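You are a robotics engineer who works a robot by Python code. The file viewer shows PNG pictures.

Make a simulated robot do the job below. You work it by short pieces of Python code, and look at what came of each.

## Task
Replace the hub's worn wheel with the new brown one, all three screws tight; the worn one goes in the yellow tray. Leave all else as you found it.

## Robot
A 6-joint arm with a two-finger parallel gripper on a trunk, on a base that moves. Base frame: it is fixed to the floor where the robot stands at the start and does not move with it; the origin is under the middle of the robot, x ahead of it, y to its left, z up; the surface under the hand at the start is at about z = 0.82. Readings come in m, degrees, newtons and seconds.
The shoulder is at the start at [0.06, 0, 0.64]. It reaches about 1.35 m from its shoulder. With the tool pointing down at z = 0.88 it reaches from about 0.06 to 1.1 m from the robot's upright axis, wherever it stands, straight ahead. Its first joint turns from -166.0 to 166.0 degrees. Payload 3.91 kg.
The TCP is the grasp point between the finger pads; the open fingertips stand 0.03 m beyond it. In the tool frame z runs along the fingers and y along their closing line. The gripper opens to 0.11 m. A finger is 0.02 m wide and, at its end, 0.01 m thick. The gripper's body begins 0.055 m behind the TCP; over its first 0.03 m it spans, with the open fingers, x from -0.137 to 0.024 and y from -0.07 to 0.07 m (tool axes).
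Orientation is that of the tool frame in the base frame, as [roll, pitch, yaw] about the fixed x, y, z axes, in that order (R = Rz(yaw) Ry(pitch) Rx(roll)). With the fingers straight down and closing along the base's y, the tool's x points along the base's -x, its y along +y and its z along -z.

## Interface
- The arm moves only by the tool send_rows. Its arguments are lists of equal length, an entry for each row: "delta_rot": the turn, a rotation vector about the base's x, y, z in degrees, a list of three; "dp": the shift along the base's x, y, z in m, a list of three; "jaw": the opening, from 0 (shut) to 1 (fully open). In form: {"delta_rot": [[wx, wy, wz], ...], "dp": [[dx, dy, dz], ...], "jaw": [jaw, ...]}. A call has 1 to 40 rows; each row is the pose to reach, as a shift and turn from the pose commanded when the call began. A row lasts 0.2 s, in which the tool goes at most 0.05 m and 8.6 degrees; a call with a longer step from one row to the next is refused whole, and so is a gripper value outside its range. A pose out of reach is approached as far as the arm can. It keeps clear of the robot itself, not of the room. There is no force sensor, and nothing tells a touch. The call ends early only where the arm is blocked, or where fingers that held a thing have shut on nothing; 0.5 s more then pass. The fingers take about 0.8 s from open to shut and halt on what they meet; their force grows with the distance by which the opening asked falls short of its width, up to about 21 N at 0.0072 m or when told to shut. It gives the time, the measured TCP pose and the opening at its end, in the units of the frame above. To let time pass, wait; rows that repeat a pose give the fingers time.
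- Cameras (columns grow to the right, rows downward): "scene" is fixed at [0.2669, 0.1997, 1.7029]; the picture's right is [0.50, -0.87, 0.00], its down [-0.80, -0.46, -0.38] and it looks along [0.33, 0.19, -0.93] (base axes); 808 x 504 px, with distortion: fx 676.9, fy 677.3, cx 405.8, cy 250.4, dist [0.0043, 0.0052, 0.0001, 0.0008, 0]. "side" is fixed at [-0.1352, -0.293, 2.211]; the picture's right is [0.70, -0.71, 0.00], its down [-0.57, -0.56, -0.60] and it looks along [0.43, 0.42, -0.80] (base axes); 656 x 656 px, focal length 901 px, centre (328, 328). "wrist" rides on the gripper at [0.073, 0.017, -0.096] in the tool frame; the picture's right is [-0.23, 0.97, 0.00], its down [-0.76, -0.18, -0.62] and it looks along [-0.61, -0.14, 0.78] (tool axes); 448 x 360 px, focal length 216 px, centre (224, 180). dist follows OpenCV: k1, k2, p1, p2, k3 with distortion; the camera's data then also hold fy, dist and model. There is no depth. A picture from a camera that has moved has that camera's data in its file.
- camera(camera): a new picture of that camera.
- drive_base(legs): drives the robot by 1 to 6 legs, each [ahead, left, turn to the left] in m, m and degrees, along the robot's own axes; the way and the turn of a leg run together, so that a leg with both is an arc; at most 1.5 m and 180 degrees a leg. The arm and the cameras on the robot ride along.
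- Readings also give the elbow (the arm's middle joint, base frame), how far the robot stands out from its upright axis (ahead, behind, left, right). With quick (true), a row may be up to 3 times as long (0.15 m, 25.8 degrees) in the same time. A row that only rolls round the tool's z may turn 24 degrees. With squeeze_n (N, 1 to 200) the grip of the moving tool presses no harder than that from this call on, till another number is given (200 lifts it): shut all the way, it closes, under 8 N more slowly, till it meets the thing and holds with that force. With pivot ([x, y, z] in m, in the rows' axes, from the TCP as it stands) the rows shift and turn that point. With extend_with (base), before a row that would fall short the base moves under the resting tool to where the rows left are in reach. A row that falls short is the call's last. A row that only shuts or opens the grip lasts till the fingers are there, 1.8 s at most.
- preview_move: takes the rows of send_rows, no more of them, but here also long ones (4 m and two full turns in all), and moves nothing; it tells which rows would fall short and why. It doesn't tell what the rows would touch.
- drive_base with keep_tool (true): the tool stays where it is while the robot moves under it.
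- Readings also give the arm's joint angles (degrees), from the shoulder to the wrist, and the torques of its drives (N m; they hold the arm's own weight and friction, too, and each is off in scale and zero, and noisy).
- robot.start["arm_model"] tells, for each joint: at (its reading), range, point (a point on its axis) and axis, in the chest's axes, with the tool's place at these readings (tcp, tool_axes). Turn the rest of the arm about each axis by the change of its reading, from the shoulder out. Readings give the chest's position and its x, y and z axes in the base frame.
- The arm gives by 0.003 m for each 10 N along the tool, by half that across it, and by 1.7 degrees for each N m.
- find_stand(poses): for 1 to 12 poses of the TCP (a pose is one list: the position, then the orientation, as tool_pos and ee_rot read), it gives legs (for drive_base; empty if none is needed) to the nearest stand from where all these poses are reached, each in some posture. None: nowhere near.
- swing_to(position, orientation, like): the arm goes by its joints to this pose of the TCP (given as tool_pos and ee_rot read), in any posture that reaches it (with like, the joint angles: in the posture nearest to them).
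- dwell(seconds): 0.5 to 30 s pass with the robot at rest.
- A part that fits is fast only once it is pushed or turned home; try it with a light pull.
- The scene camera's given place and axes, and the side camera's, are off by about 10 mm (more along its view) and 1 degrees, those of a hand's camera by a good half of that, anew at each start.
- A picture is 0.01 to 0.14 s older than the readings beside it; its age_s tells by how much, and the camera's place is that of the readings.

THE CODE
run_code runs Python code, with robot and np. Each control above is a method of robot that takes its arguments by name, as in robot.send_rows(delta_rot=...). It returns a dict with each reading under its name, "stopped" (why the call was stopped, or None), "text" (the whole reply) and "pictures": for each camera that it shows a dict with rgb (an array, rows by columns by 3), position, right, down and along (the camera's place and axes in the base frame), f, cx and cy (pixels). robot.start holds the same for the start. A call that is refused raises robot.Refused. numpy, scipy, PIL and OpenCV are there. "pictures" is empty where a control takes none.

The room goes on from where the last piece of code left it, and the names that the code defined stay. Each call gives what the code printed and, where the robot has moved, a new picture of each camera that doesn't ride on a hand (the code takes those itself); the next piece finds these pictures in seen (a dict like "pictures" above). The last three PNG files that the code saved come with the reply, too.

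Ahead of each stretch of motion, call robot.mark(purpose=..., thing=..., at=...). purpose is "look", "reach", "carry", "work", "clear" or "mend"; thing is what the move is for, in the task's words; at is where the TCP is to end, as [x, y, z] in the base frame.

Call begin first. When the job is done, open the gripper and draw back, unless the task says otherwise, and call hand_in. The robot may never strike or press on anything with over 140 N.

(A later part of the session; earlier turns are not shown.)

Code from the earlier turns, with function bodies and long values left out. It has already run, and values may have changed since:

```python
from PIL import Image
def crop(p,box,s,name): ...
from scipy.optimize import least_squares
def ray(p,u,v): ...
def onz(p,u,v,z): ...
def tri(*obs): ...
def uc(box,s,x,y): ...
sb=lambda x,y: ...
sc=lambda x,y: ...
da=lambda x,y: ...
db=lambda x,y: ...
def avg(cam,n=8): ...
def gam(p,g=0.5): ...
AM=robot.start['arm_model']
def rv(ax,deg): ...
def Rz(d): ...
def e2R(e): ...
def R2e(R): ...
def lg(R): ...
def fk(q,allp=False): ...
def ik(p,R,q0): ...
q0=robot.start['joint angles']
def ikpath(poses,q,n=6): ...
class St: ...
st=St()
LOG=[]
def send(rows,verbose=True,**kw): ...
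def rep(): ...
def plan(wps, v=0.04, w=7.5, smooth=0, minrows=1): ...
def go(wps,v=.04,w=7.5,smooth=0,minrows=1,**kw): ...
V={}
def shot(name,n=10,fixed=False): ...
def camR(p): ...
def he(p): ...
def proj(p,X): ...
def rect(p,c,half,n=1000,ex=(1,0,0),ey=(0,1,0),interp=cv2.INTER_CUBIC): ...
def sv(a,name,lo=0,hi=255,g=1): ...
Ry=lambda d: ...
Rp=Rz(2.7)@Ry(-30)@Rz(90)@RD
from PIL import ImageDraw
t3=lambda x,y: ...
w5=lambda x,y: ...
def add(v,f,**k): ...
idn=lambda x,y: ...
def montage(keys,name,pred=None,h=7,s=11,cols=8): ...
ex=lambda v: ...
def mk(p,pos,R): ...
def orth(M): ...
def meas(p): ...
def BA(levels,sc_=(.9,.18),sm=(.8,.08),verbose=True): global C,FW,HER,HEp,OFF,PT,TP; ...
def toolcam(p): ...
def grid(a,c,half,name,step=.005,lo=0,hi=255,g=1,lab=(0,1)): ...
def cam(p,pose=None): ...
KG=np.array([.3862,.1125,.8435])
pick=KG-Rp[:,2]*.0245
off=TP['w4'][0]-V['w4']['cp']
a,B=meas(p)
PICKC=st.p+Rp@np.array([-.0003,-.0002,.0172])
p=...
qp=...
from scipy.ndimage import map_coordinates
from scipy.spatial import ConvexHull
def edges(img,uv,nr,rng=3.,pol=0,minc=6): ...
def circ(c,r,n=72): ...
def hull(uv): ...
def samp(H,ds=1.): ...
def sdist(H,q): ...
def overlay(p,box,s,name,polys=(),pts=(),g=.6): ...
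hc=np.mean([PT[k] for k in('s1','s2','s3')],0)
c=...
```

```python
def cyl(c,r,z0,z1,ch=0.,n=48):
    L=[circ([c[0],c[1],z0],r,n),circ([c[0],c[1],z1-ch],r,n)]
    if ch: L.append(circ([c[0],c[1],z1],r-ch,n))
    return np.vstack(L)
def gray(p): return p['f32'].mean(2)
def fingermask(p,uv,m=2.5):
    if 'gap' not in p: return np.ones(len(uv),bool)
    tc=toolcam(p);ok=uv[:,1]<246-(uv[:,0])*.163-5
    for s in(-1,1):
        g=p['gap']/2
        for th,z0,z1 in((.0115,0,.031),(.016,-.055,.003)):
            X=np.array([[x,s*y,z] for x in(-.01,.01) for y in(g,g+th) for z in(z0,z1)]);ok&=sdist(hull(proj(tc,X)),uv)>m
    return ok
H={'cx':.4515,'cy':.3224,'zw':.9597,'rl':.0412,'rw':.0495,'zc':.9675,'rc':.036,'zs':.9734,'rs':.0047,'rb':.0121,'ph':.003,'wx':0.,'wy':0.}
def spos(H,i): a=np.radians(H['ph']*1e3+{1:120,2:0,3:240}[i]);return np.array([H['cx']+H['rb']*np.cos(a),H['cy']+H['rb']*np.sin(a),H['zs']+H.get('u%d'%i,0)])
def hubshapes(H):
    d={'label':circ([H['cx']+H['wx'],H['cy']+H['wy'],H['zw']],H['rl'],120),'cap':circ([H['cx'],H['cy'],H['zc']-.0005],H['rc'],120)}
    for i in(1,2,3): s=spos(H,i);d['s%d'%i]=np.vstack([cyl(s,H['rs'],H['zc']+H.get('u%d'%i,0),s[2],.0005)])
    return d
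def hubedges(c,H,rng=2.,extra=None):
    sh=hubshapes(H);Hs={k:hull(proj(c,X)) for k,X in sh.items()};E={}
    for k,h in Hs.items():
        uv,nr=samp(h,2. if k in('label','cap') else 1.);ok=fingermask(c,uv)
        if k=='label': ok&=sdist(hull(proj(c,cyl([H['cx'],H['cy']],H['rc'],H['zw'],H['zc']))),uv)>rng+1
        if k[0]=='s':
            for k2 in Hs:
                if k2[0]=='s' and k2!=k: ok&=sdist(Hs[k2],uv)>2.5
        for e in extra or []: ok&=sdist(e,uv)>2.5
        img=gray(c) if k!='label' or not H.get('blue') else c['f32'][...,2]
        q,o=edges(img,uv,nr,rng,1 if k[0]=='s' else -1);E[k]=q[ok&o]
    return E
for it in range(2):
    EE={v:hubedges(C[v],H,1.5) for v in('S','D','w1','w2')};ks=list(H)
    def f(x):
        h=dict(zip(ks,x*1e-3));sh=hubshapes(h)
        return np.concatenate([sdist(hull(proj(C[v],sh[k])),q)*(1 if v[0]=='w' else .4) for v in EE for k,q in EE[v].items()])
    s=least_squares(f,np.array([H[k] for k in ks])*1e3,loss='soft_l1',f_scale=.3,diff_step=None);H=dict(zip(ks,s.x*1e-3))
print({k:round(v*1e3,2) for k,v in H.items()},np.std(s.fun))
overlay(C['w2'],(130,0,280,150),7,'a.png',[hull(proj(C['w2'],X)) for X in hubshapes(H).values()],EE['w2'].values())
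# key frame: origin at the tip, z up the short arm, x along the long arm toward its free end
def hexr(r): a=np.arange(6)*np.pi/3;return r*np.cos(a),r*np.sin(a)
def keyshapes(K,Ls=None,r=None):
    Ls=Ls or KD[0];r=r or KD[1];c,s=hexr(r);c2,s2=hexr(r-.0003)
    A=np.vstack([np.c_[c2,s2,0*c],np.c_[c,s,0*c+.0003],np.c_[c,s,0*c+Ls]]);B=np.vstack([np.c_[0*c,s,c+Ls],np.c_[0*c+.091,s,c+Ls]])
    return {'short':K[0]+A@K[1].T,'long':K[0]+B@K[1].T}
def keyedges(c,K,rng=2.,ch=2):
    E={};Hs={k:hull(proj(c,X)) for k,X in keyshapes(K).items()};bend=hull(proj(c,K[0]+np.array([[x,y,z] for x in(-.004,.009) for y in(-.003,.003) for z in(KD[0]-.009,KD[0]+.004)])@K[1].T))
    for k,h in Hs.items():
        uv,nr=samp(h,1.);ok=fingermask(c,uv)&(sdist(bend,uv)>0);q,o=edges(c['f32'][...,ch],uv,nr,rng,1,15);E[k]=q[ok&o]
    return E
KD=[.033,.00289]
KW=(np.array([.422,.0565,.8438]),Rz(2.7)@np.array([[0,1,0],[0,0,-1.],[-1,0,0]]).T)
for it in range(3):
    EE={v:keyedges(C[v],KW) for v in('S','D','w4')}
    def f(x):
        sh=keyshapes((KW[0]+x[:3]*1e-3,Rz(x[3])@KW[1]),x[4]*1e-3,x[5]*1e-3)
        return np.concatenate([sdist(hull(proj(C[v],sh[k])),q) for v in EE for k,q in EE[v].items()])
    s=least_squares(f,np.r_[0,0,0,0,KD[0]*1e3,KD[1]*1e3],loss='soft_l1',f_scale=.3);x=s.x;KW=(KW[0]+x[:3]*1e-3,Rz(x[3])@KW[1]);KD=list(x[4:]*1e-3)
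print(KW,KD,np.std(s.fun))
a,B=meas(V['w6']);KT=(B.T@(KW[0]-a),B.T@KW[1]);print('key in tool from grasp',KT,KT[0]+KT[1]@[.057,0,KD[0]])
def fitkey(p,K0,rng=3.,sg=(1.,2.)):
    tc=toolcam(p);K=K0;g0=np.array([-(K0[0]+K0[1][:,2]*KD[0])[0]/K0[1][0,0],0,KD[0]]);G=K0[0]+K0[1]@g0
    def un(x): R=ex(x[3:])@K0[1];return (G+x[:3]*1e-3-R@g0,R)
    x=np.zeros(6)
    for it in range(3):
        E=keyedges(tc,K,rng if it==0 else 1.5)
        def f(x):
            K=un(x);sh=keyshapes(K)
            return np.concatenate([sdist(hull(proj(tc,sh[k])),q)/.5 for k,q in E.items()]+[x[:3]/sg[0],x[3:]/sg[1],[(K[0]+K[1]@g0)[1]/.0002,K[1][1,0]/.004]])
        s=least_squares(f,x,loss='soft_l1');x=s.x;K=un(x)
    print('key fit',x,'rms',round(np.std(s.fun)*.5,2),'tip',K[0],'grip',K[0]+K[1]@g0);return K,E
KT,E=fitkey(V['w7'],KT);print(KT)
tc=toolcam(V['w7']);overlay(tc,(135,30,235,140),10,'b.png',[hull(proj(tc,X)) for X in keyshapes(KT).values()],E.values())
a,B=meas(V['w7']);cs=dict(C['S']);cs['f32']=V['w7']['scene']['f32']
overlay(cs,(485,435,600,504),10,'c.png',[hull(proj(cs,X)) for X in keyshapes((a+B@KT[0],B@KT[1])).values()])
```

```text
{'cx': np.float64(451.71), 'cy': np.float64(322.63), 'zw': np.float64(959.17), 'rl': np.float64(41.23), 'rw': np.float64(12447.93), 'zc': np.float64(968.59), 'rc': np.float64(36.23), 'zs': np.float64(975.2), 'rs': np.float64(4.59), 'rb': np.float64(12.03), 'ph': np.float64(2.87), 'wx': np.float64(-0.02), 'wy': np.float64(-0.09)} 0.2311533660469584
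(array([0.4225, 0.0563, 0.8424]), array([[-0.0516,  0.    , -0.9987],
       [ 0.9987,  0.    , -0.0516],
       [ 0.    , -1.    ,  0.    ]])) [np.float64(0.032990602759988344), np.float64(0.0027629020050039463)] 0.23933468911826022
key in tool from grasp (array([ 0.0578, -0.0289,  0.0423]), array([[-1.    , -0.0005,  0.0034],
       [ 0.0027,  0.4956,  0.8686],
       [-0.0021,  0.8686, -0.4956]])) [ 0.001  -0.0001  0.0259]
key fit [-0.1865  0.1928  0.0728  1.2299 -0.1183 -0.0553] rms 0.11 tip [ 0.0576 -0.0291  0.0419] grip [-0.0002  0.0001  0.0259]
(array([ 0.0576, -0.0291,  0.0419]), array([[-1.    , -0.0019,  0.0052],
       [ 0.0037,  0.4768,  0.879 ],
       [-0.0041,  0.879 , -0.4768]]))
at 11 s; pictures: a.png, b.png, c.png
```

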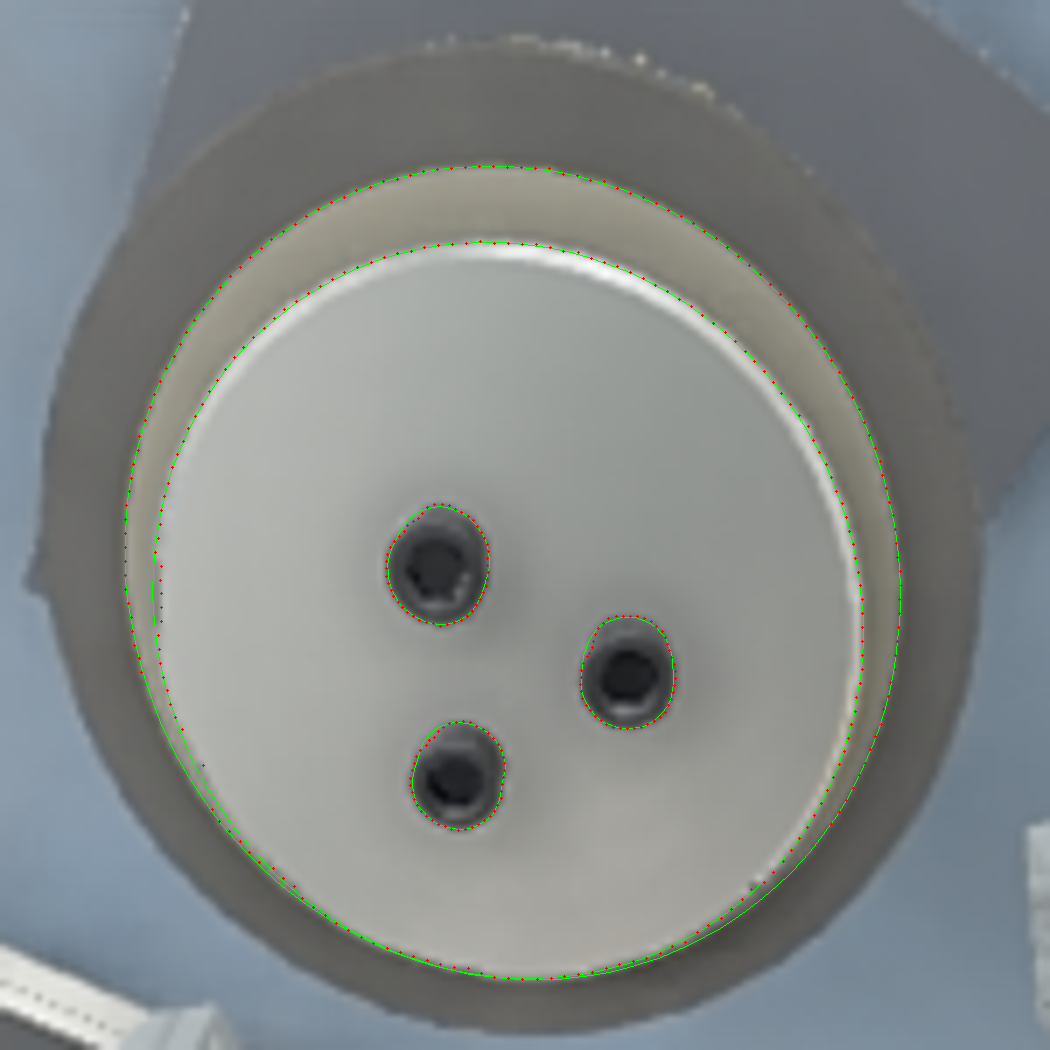

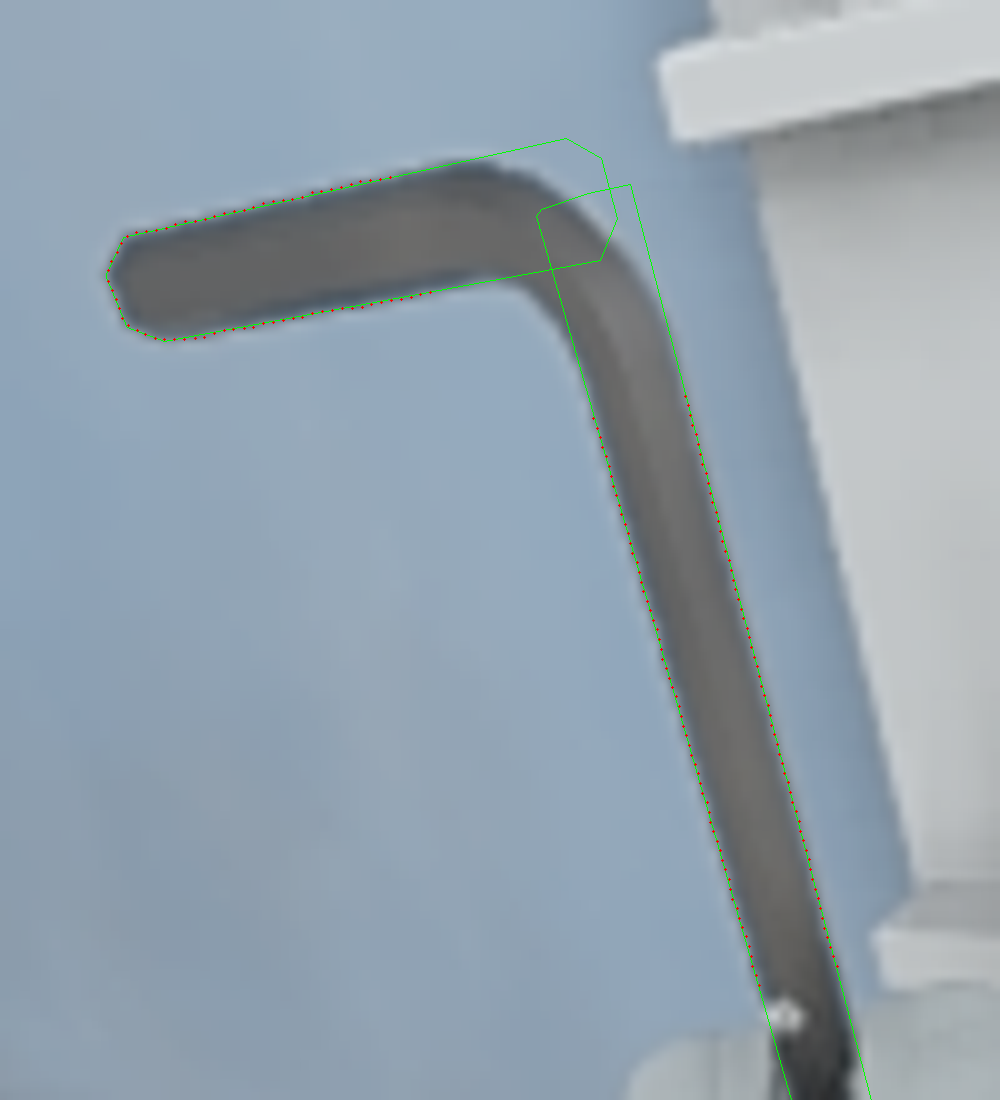

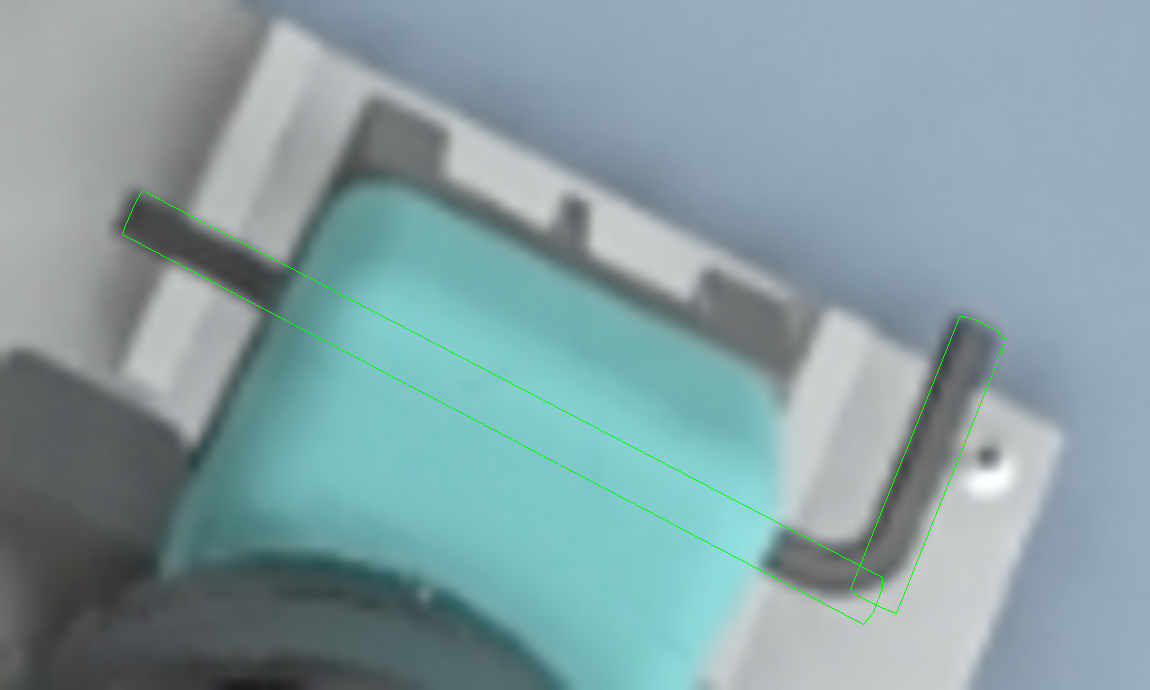

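```python
H['rw']=.0495
def hexang(c,s,verbose=True):
    g=gray(c);a=np.arange(120)*np.pi/60;out=[]
    rr=np.arange(.0016,.0036,.00005)
    X=s+np.stack([rr[None]*np.cos(a)[:,None],rr[None]*np.sin(a)[:,None],0*rr[None]*a[:,None]],-1)
    uv=proj(c,X.reshape(-1,3));I=map_coordinates(g,[uv[:,1],uv[:,0]],order=3).reshape(len(a),-1)
    lo=np.median(I[:,0]);hi=I[:,-6:].mean(1);F=np.fft.rfft(hi);F[5:]=0;hi=np.fft.irfft(F)
    r=rr[0]+(1-np.clip((I-lo)/(hi-lo)[:,None],0,1)).sum(1)*.00005
    F=np.fft.rfft(r)/len(a)*2e3;ang=(-np.degrees(np.angle(F[6]))/6)
    if verbose: print('r',round(F[0].real/2,2),'off',round(F[1].real,2),round(-F[1].imag,2),'harm',np.round(np.abs(F[2:10]),3),'corner',round(ang,1))
    return ang
for i in(1,2,3): hexang(C['w2'],spos(H,i))
def strip(c,name,hi=70): sv(np.hstack([rect(c,spos(H,i),.006,420) for i in(1,2,3)]),name,0,hi)
strip(C['w2'],'a.png')
def keypose(tip,psi):
    R=Rz(psi)@KT[1].T;return np.array(tip)-R@KT[0],R
q=st.r['joint angles']
for psi in(90,60,45,30,0,-30,-45,-60,-75,-90,-120):
    print(psi,end=' ');q=ikpath([keypose(spos(H,3),psi)],q,10)
```

```text
r 2.63 off -0.55 -0.37 harm [0.072 0.045 0.044 0.064 0.072 0.04  0.02  0.017] corner -0.6
r 2.65 off -0.45 -0.42 harm [0.193 0.114 0.03  0.091 0.05  0.028 0.053 0.027] corner -15.0
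r 2.66 off -0.4 -0.4 harm [0.103 0.099 0.087 0.128 0.079 0.056 0.046 0.054] corner -1.3
90 [0.469 0.37  1.02 ] [-32.2  10.6   0.   94.2  35.5 126.8 -50. ]
60 [0.495 0.351 1.02 ] [-23.9   5.9   0.  100.1  49.6 111.7 -33.3]
45 [0.503 0.337 1.02 ] [-20.2   2.3   0.  104.2  54.7 102.8 -26.8]
30 [0.508 0.321 1.02 ] [-17.1  -2.    0.  108.9  59.   93.  -20.8]
0 [0.504 0.289 1.02 ] [-13.8 -12.2   0.  118.7  65.   70.6  -8.3]
-30 [0.485 0.263 1.02 ] [-17.7 -23.2   0.  126.9  62.4  42.1  11.8]
-45 [0.471 0.255 1.02 ] [-24.1 -27.7   0.  129.6  46.8  25.7  36.1]
-60 [0.455 0.25  1.02 ] [-33.8 -30.2   0.  131.  -10.   18.  101.5]
-75 [0.439 0.25  1.02 ] [-44.8 -30.2   0.  131.  -53.1  32.8 153.7]
-90 [0.423 0.254 1.02 ] [-54.3 -27.5   0.  129.5 -63.2  52.8 173.8]
-120 [0.398 0.273 1.02 ] [-63.6 -17.6   0.  122.9 -61.7  85.6 195.4]
at 11 s; pictures: a.png
```

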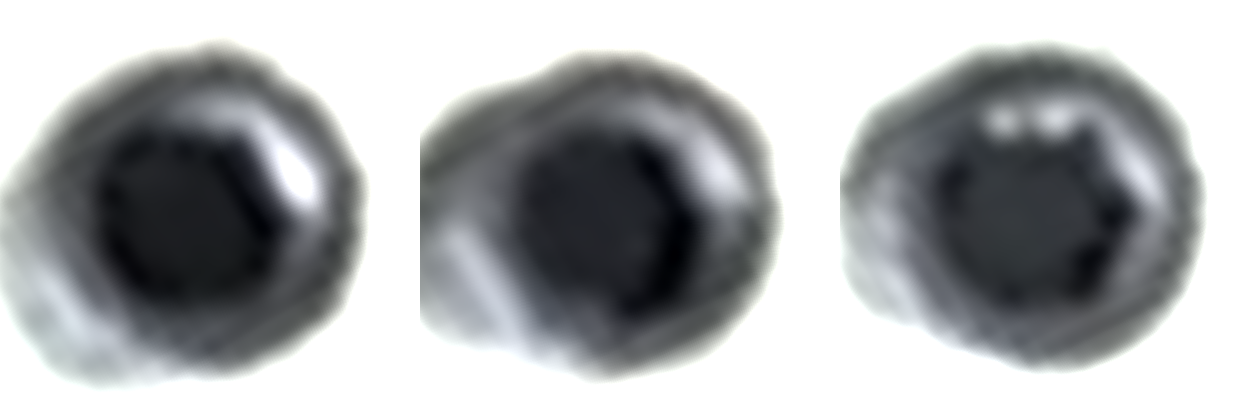

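```python
def preview(rows):
    r=robot.preview_move(delta_rot=[lg(R@st.R.T).tolist() for p,R,j in rows],dp=[(p-st.p).tolist() for p,R,j in rows],jaw=[j for p,R,j in rows]);print(r['text']);return r
def chk(rows,show=3):
    q=np.array(st.r['joint angles']);Q=[]
    for p,R,j in rows: q=ik(p,R,q);Q.append(q)
    Q=np.array(Q);rg=np.array(AM['range']);ok=bool(((Q>=rg[:,0]-1e-6)&(Q<=rg[:,1]+1e-6)).all())
    print('rows',len(rows),'min',Q.min(0).round(),'max',Q.max(0).round(),'ok',ok);return ok
def lochub(p,Hh=None,keys=None,K=None,verbose=True,extra=None):
    Hh=Hh or H;a0,B0=meas(p);x=np.zeros(6);un=lambda x:(a0+x[:3]*1e-3,ex(x[3:])@B0);sh=hubshapes(Hh)
    xt=([hull(proj(toolcam(p),X)) for X in keyshapes(K).values()] if K else [])+(extra or [])
    for it in range(3):
        E=hubedges(cam(p,un(x)),Hh,(3.,1.5,1.2)[it],xt);E={k:q for k,q in E.items() if keys is None or k in keys}
        def f(x): c=cam(p,un(x));return np.concatenate([sdist(hull(proj(c,sh[k])),q)/.7 for k,q in E.items()]+[x[:3]/.8,x[3:]/.1])
        s=least_squares(f,x,loss='soft_l1',f_scale=.5);x=s.x
    p['loc']=un(x);p['E']=E
    if verbose: print('loc-meas',x.round(2),'rms',round(np.std(s.fun)*.7,2),'loc-cmd',((p['loc'][0]-p['cp'])*1e3).round(2))
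    return p['loc']
def keystate(p,i,K=None):
    K=K or KT;a,B=p['loc'];tip=a+B@K[0];R=B@K[1];psi=np.degrees(np.arctan2(R[1,0],R[0,0]))
    print('tip-screw mm',((tip-spos(H,i))*1e3).round(2),'psi',round(psi,1),'lean',np.degrees(R[:2,2]).round(1));return tip,psi
def showkey(p,name,box=(85,5,225,125),s=8,K=None):
    c=cam(p);return overlay(c,box,s,name,[hull(proj(c,X)) for X in hubshapes(H).values()]+[hull(proj(toolcam(p),X)) for X in keyshapes(K or KT).values()])
pe,Re=keypose(spos(H,3)+[0,0,.016],-57)
Rm=lambda s:ex(lg(Re@st.R.T)*s)@st.R
print(lg(Re@st.R.T))
rows=plan([([.40,.14,1.03],Rm(.3),0),(pe+[0,-.005,.025],Rm(.92),0),(pe,Re,0)],smooth=2)
if chk(rows):
    robot.mark(purpose='carry',thing='hex key',at=pe.tolist());send(rows)
    p=shot('k1',16,True);lochub(p,K=KT);keystate(p,3);showkey(p,'a.png');strip(cam(p),'b.png',90)
```

```text
[ 110.2168   35.916  -109.01  ]
rows 22 min [-32. -35.   0. 123. -11.  19. -57.] max [-18. -30.   0. 133.  26.  60.  86.] ok True
t 16.2 pos [0.46, 0.2502, 1.0362] err mm [ 1.4 -0.7 -0.3] deg [ 0.01 -0.2  -0.01] gap 0.0044 q [-31.5, -30.1, 0.0, 129.2, 4.7, 19.4, 84.9] tau [-0.98, 3.6, 0.73, -23.47, -0.3, -1.02, -0.28]
loc-meas [-1.01  0.39  0.28 -0.06  0.01  0.  ] rms 0.2 loc-cmd [ 0.3  -0.29  0.08]
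tip-screw mm [ 0.3  -0.37 15.97] psi -56.9 lean [-0.1  0.1]
at 16 s; pictures: scene, side, a.png, b.png
```

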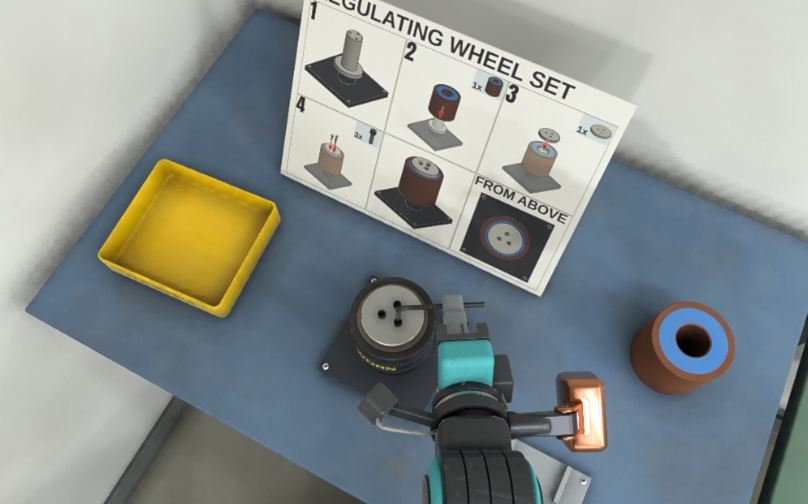

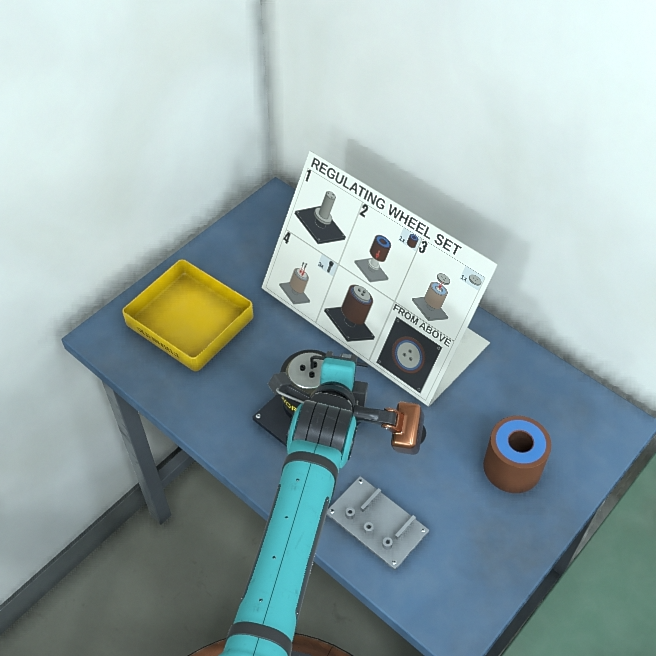

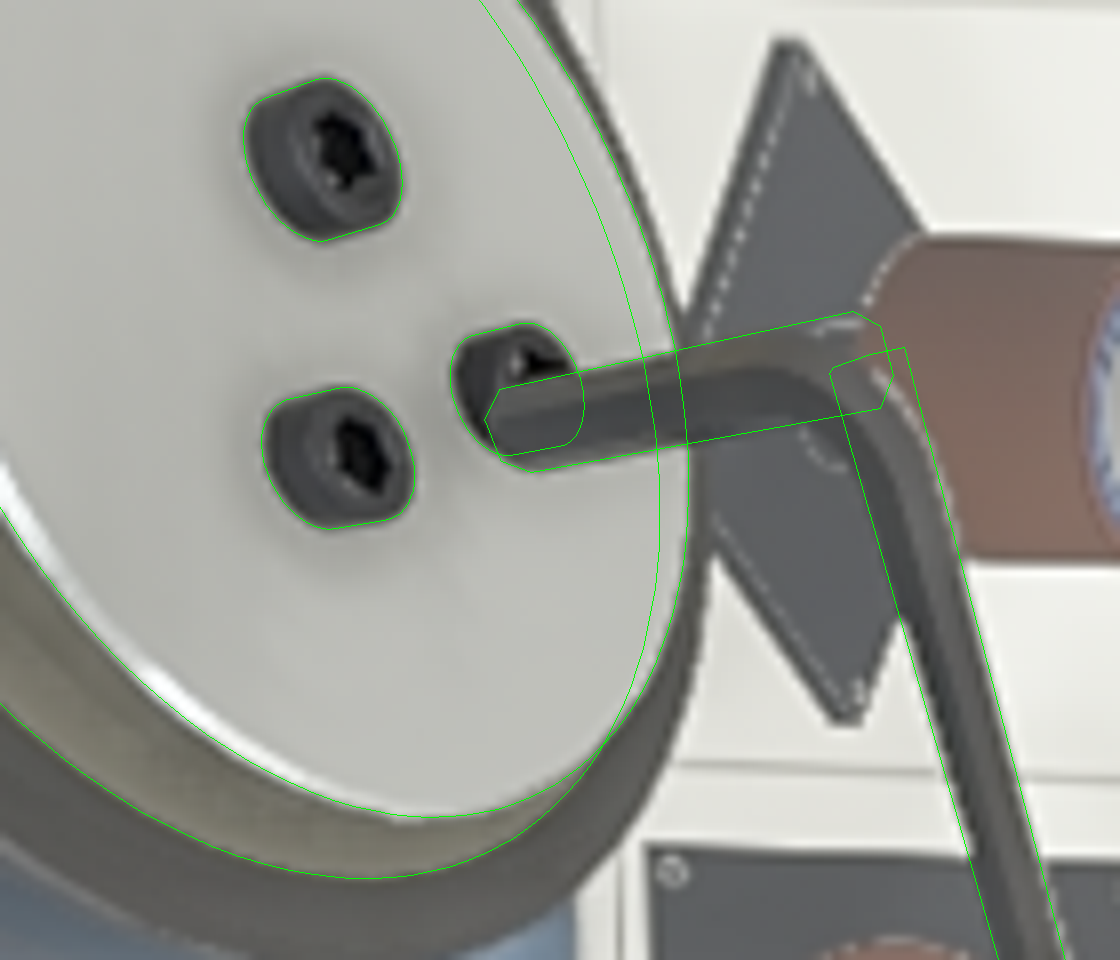

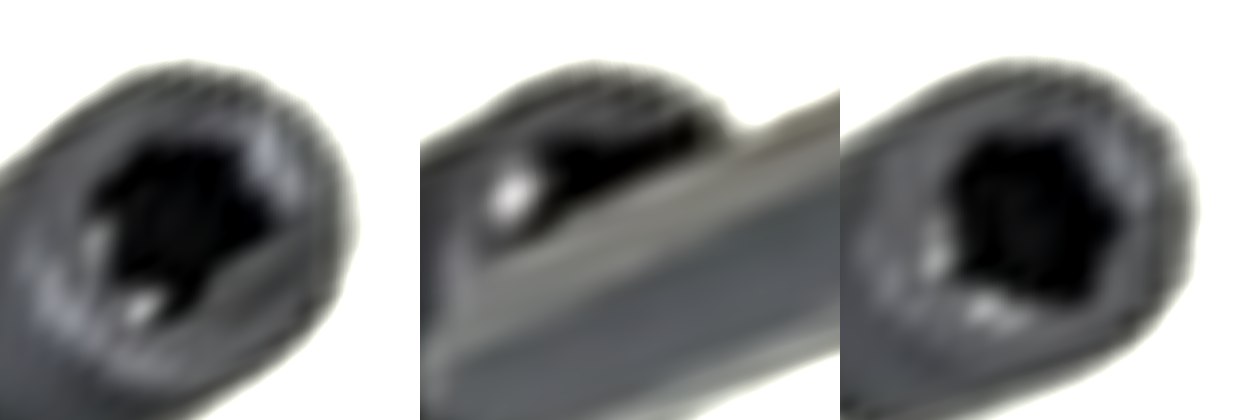

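```python
def tipcmd(): return st.p+st.R@KT[0]
def psicmd(): R=st.R@KT[1];return np.degrees(np.arctan2(R[1,0],R[0,0]))
BIAS=np.array([-.0002,-.0002,0])
robot.mark(purpose='work',thing='screw',at=keypose(spos(H,3)-[0,0,.004],-59)[0].tolist())
tip,psi=keystate(p,3)
go([(*keypose(tipcmd()+spos(H,3)+BIAS+[0,0,.002]-tip,-59),0)],v=.005)
p=shot('k2',8);lochub(p,K=KT);tip,psi=keystate(p,3);showkey(p,'a.png')
e=spos(H,3)+BIAS-tip
if np.linalg.norm(e[:2])<.0008:
    go([(*keypose(tipcmd()+e,-59),0),(*keypose(tipcmd()+e-[0,0,.003],-59),0)],v=.002)
    p=shot('k3',8);lochub(p,K=KT);tip,psi=keystate(p,3);showkey(p,'b.png')
```

```text
tip-screw mm [ 0.3  -0.37 15.97] psi -56.9 lean [-0.1  0.1]
t 17.3 pos [0.4563, 0.2502, 1.0246] err mm [ 0.3 -0.5  2.1] deg [-0.01  0.02 -0.11] gap 0.0044 q [-33.0, -30.3, 0.0, 130.6, -4.9, 18.2, 95.7] tau [-2.03, 4.71, 1.06, -23.46, -0.14, -0.98, -0.4]
loc-meas [-0.58  0.21 -0.61 -0.06  0.01  0.02] rms 0.21 loc-cmd [-0.18 -0.16  1.58]
tip-screw mm [-0.76 -0.11  3.46] psi -58.9 lean [0.  0.1]
t 19.3 pos [0.4549, 0.2491, 1.017] err mm [-1.6 -1.5  0.9] deg [ 0.04 -0.07  0.09] gap 0.0044 q [-32.9, -30.4, 0.0, 131.4, -4.7, 17.4, 95.7] tau [0.41, 3.17, 1.64, -21.25, -0.31, -0.57, -0.46]
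loc-meas [-0.14  0.39 -0.61 -0.01  0.02 -0.01] rms 0.22 loc-cmd [-1.49 -1.22  1.22]
tip-screw mm [-1.52 -1.1  -3.14] psi -58.9 lean [-0.  -0.1]
at 19 s; pictures: scene, side, a.png, b.png
```

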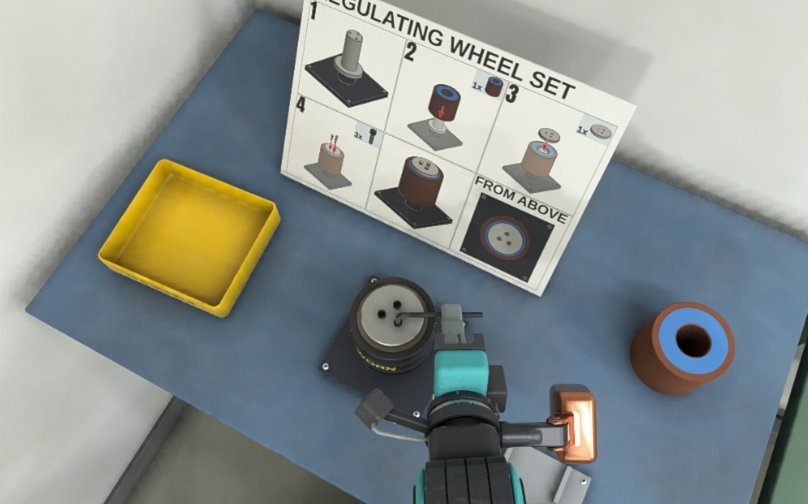

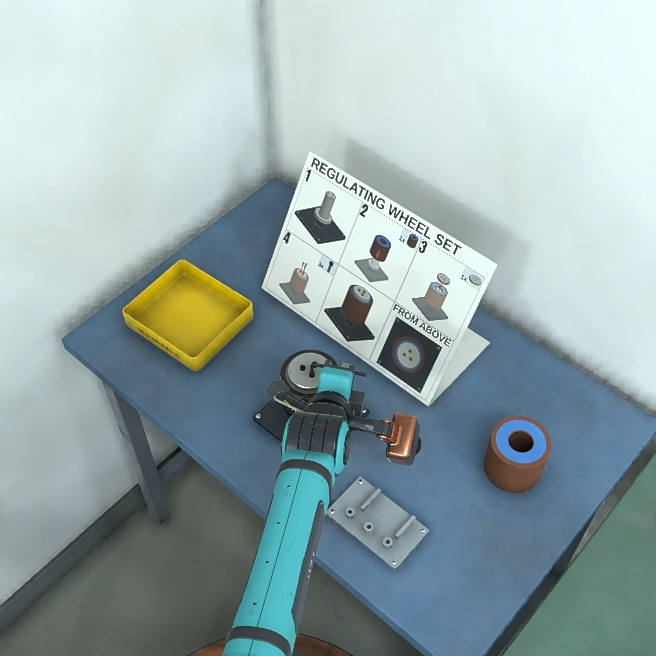

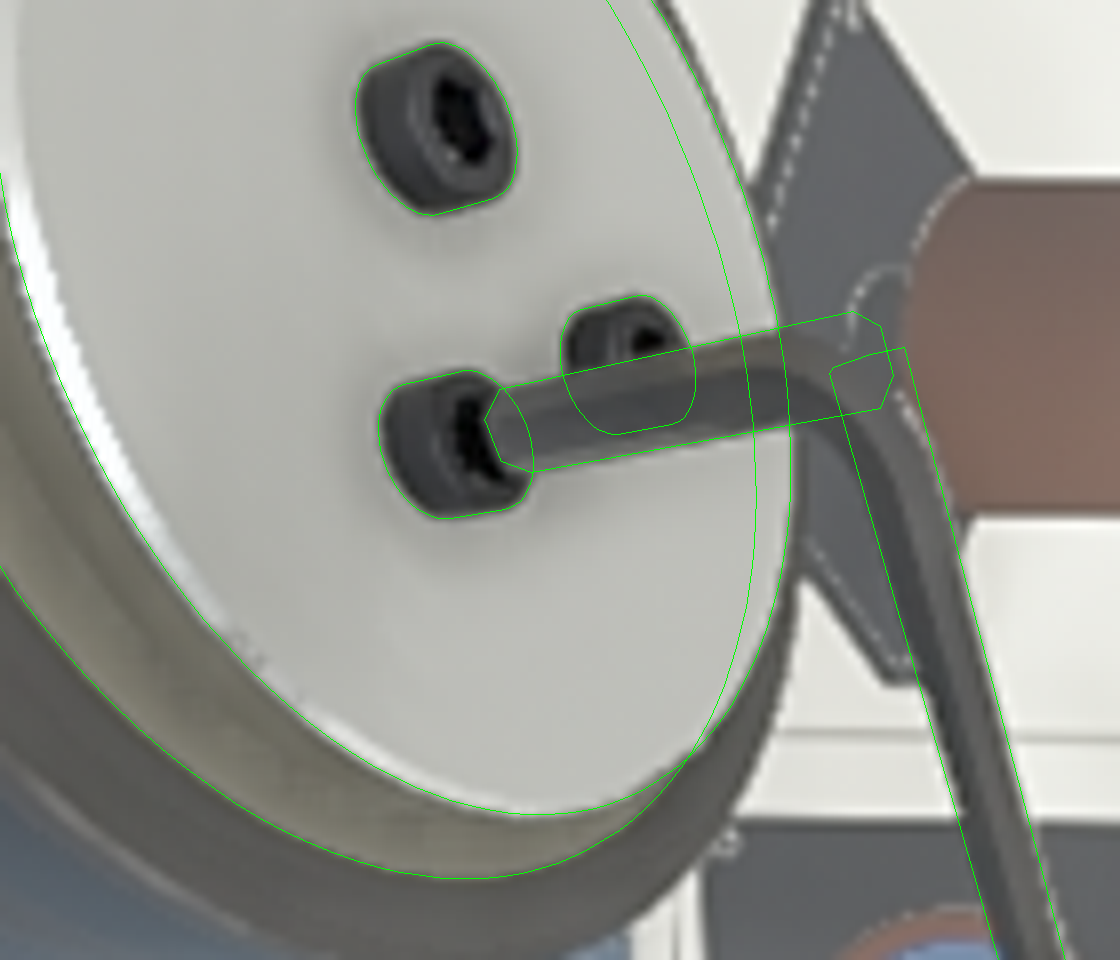

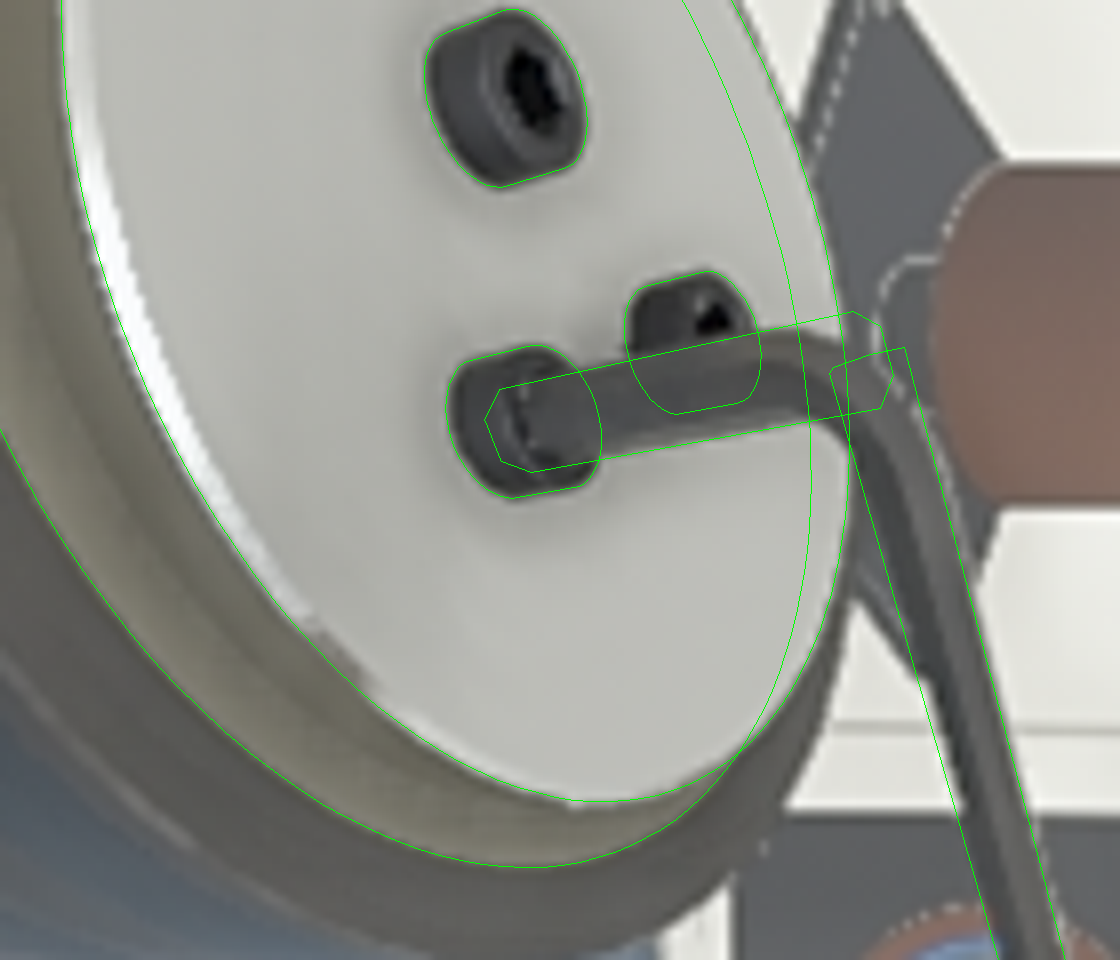

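```python
p['scene']=avg('scene',2);p['side']=avg('side',2)
def fx(p,k): c=dict(C[k]);c['f32']=p['scene' if k=='S' else 'side']['f32'];return c
def hcat(ims,name):
    im=Image.new('RGB',(sum(i.width for i in ims),max(i.height for i in ims)));x=0
    for i in ims: im.paste(i,(x,0));x+=i.width
    im.save(name)
def showfixed(p,name,K=None):
    K=K or KT;a,B=p['loc'];ims=[]
    for k,box in(('S',(370,290,440,340)),('D',(295,345,345,395))):
        c=fx(p,k);ims.append(overlay(c,box,12,None,[hull(proj(c,X)) for X in list(keyshapes((a+B@K[0],B@K[1])).values())+list(hubshapes(H).values())]))
    hcat(ims,name)
showfixed(V['k1'],'a.png');showfixed(p,'b.png')
K2,E=fitkey(p,KT);K1,E=fitkey(V['k2'],KT)
hcat([overlay(V[k],(125,30,215,140),8,None,g=.45) for k in('k2','k3')],'c.png')
```

```text
key fit [ 0.0602 -0.0657  0.2341  3.999   0.3096  0.5099] rms 0.28 tip [ 0.058  -0.0297  0.0398] grip [0.0001 0.     0.0262]
key fit [ 0.0894 -0.0913 -0.5226  6.3753  0.9828  0.356 ] rms 0.26 tip [ 0.0581 -0.0304  0.0371] grip [ 0.0001 -0.      0.0254]
at 19 s; pictures: a.png, b.png, c.png
```

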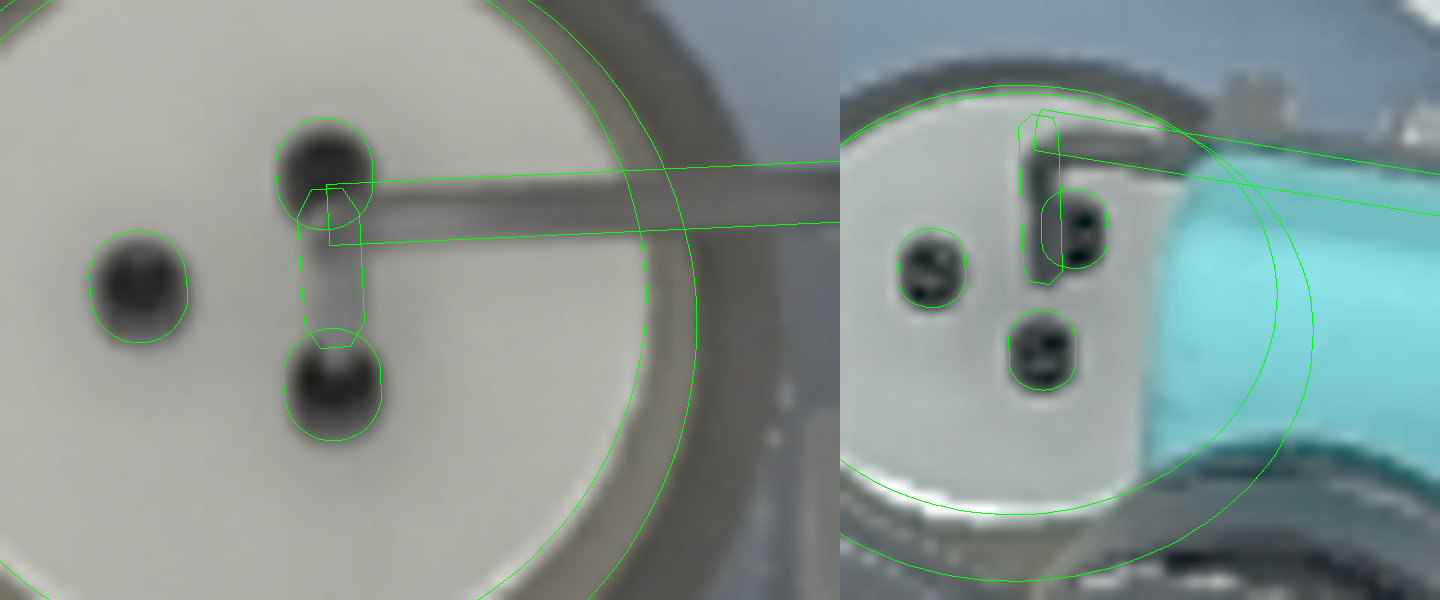

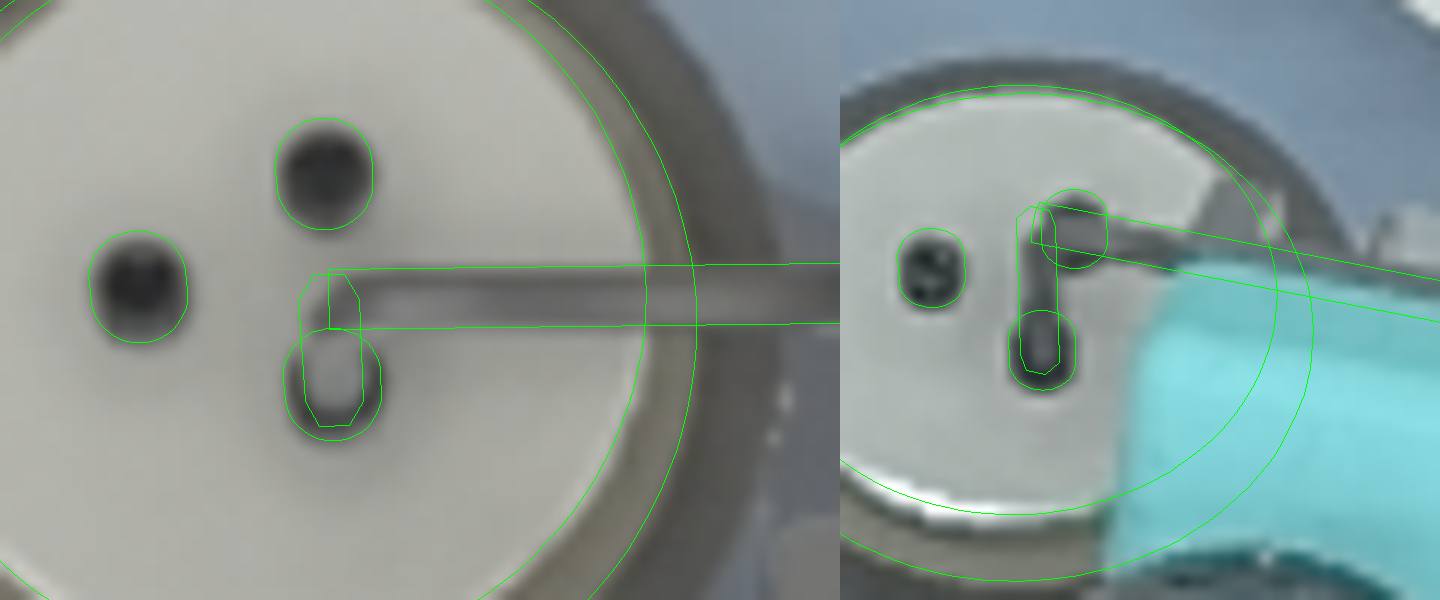

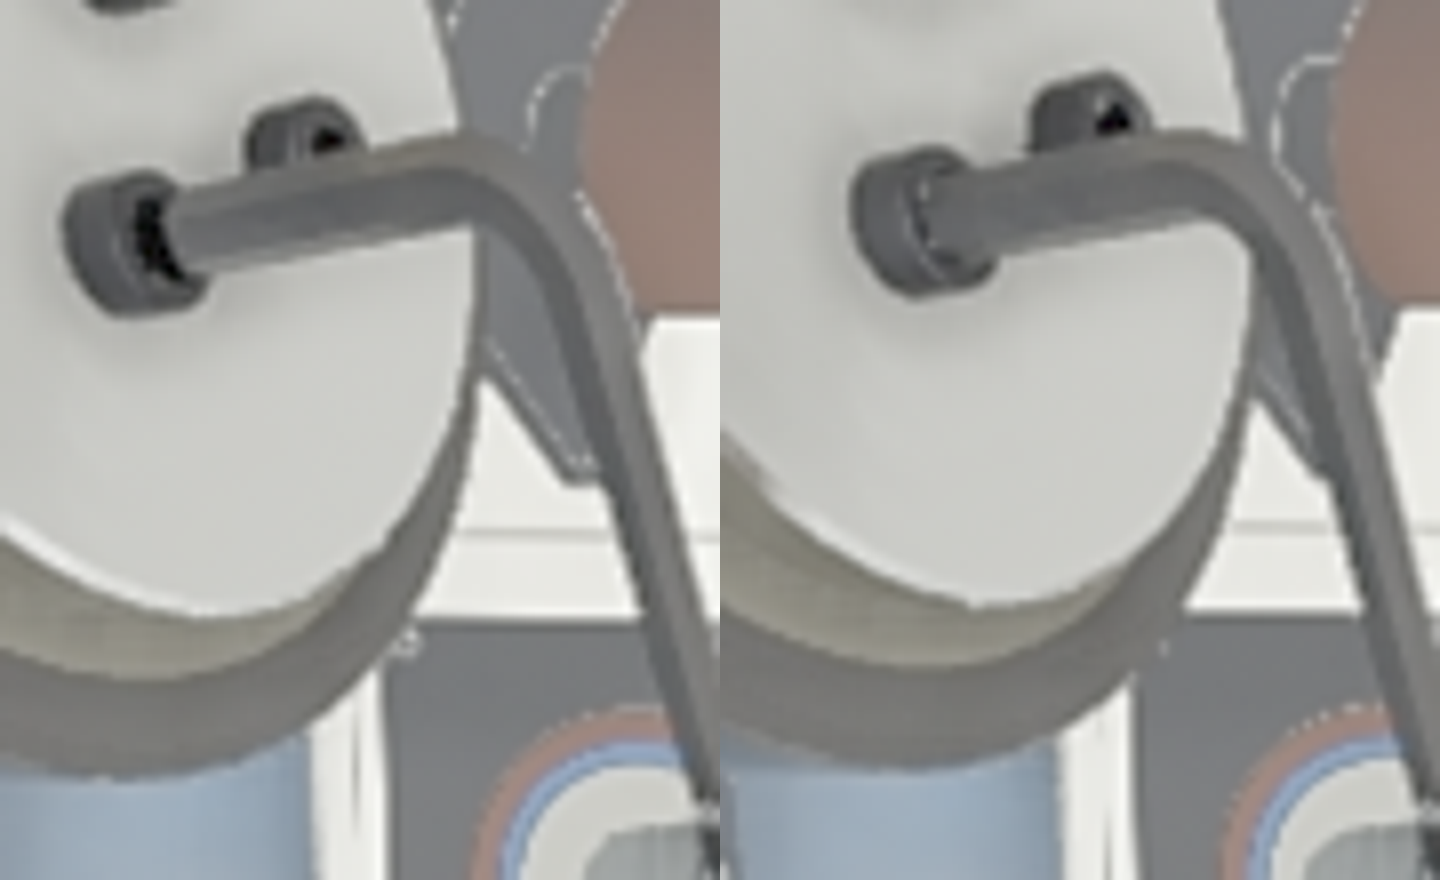

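```python
def turn(psi1,w=4.,dz=0.,dxy=(0,0),**kw):
    t=tipcmd();a=psicmd();n=max(1,int(np.ceil(abs(psi1-a)/w)))
    rows=[(*keypose(t+np.array([dxy[0],dxy[1],dz])*s,a+(psi1-a)*s),0) for s in np.linspace(0,1,n+1)[1:]]
    robot.mark(purpose='work',thing='screw',at=rows[-1][0].tolist());return send(rows,**kw)
turn(-44,3)
p=shot('k4',8,True);lochub(p,K=KT);tip,psi=keystate(p,3);showkey(p,'a.png');showfixed(p,'b.png')
```

```text
t 21.0 pos [0.4699, 0.2547, 1.0183] err mm [-2.1 -0.7  2.2] deg [ 0.06 -0.05 -0.11] gap 0.0044 q [-23.6, -27.6, 0.0, 129.8, 48.5, 26.5, 33.8] tau [-2.08, 1.36, 0.47, -21.94, 0.19, -0.53, -0.28]
loc-meas [-0.57  0.15 -0.51 -0.02  0.02  0.01] rms 0.24 loc-cmd [-1.61 -1.03  1.38]
tip-screw mm [-1.41 -0.9  -3.07] psi -44.1 lean [-0.  0.]
at 21 s; pictures: scene, side, a.png, b.png
```

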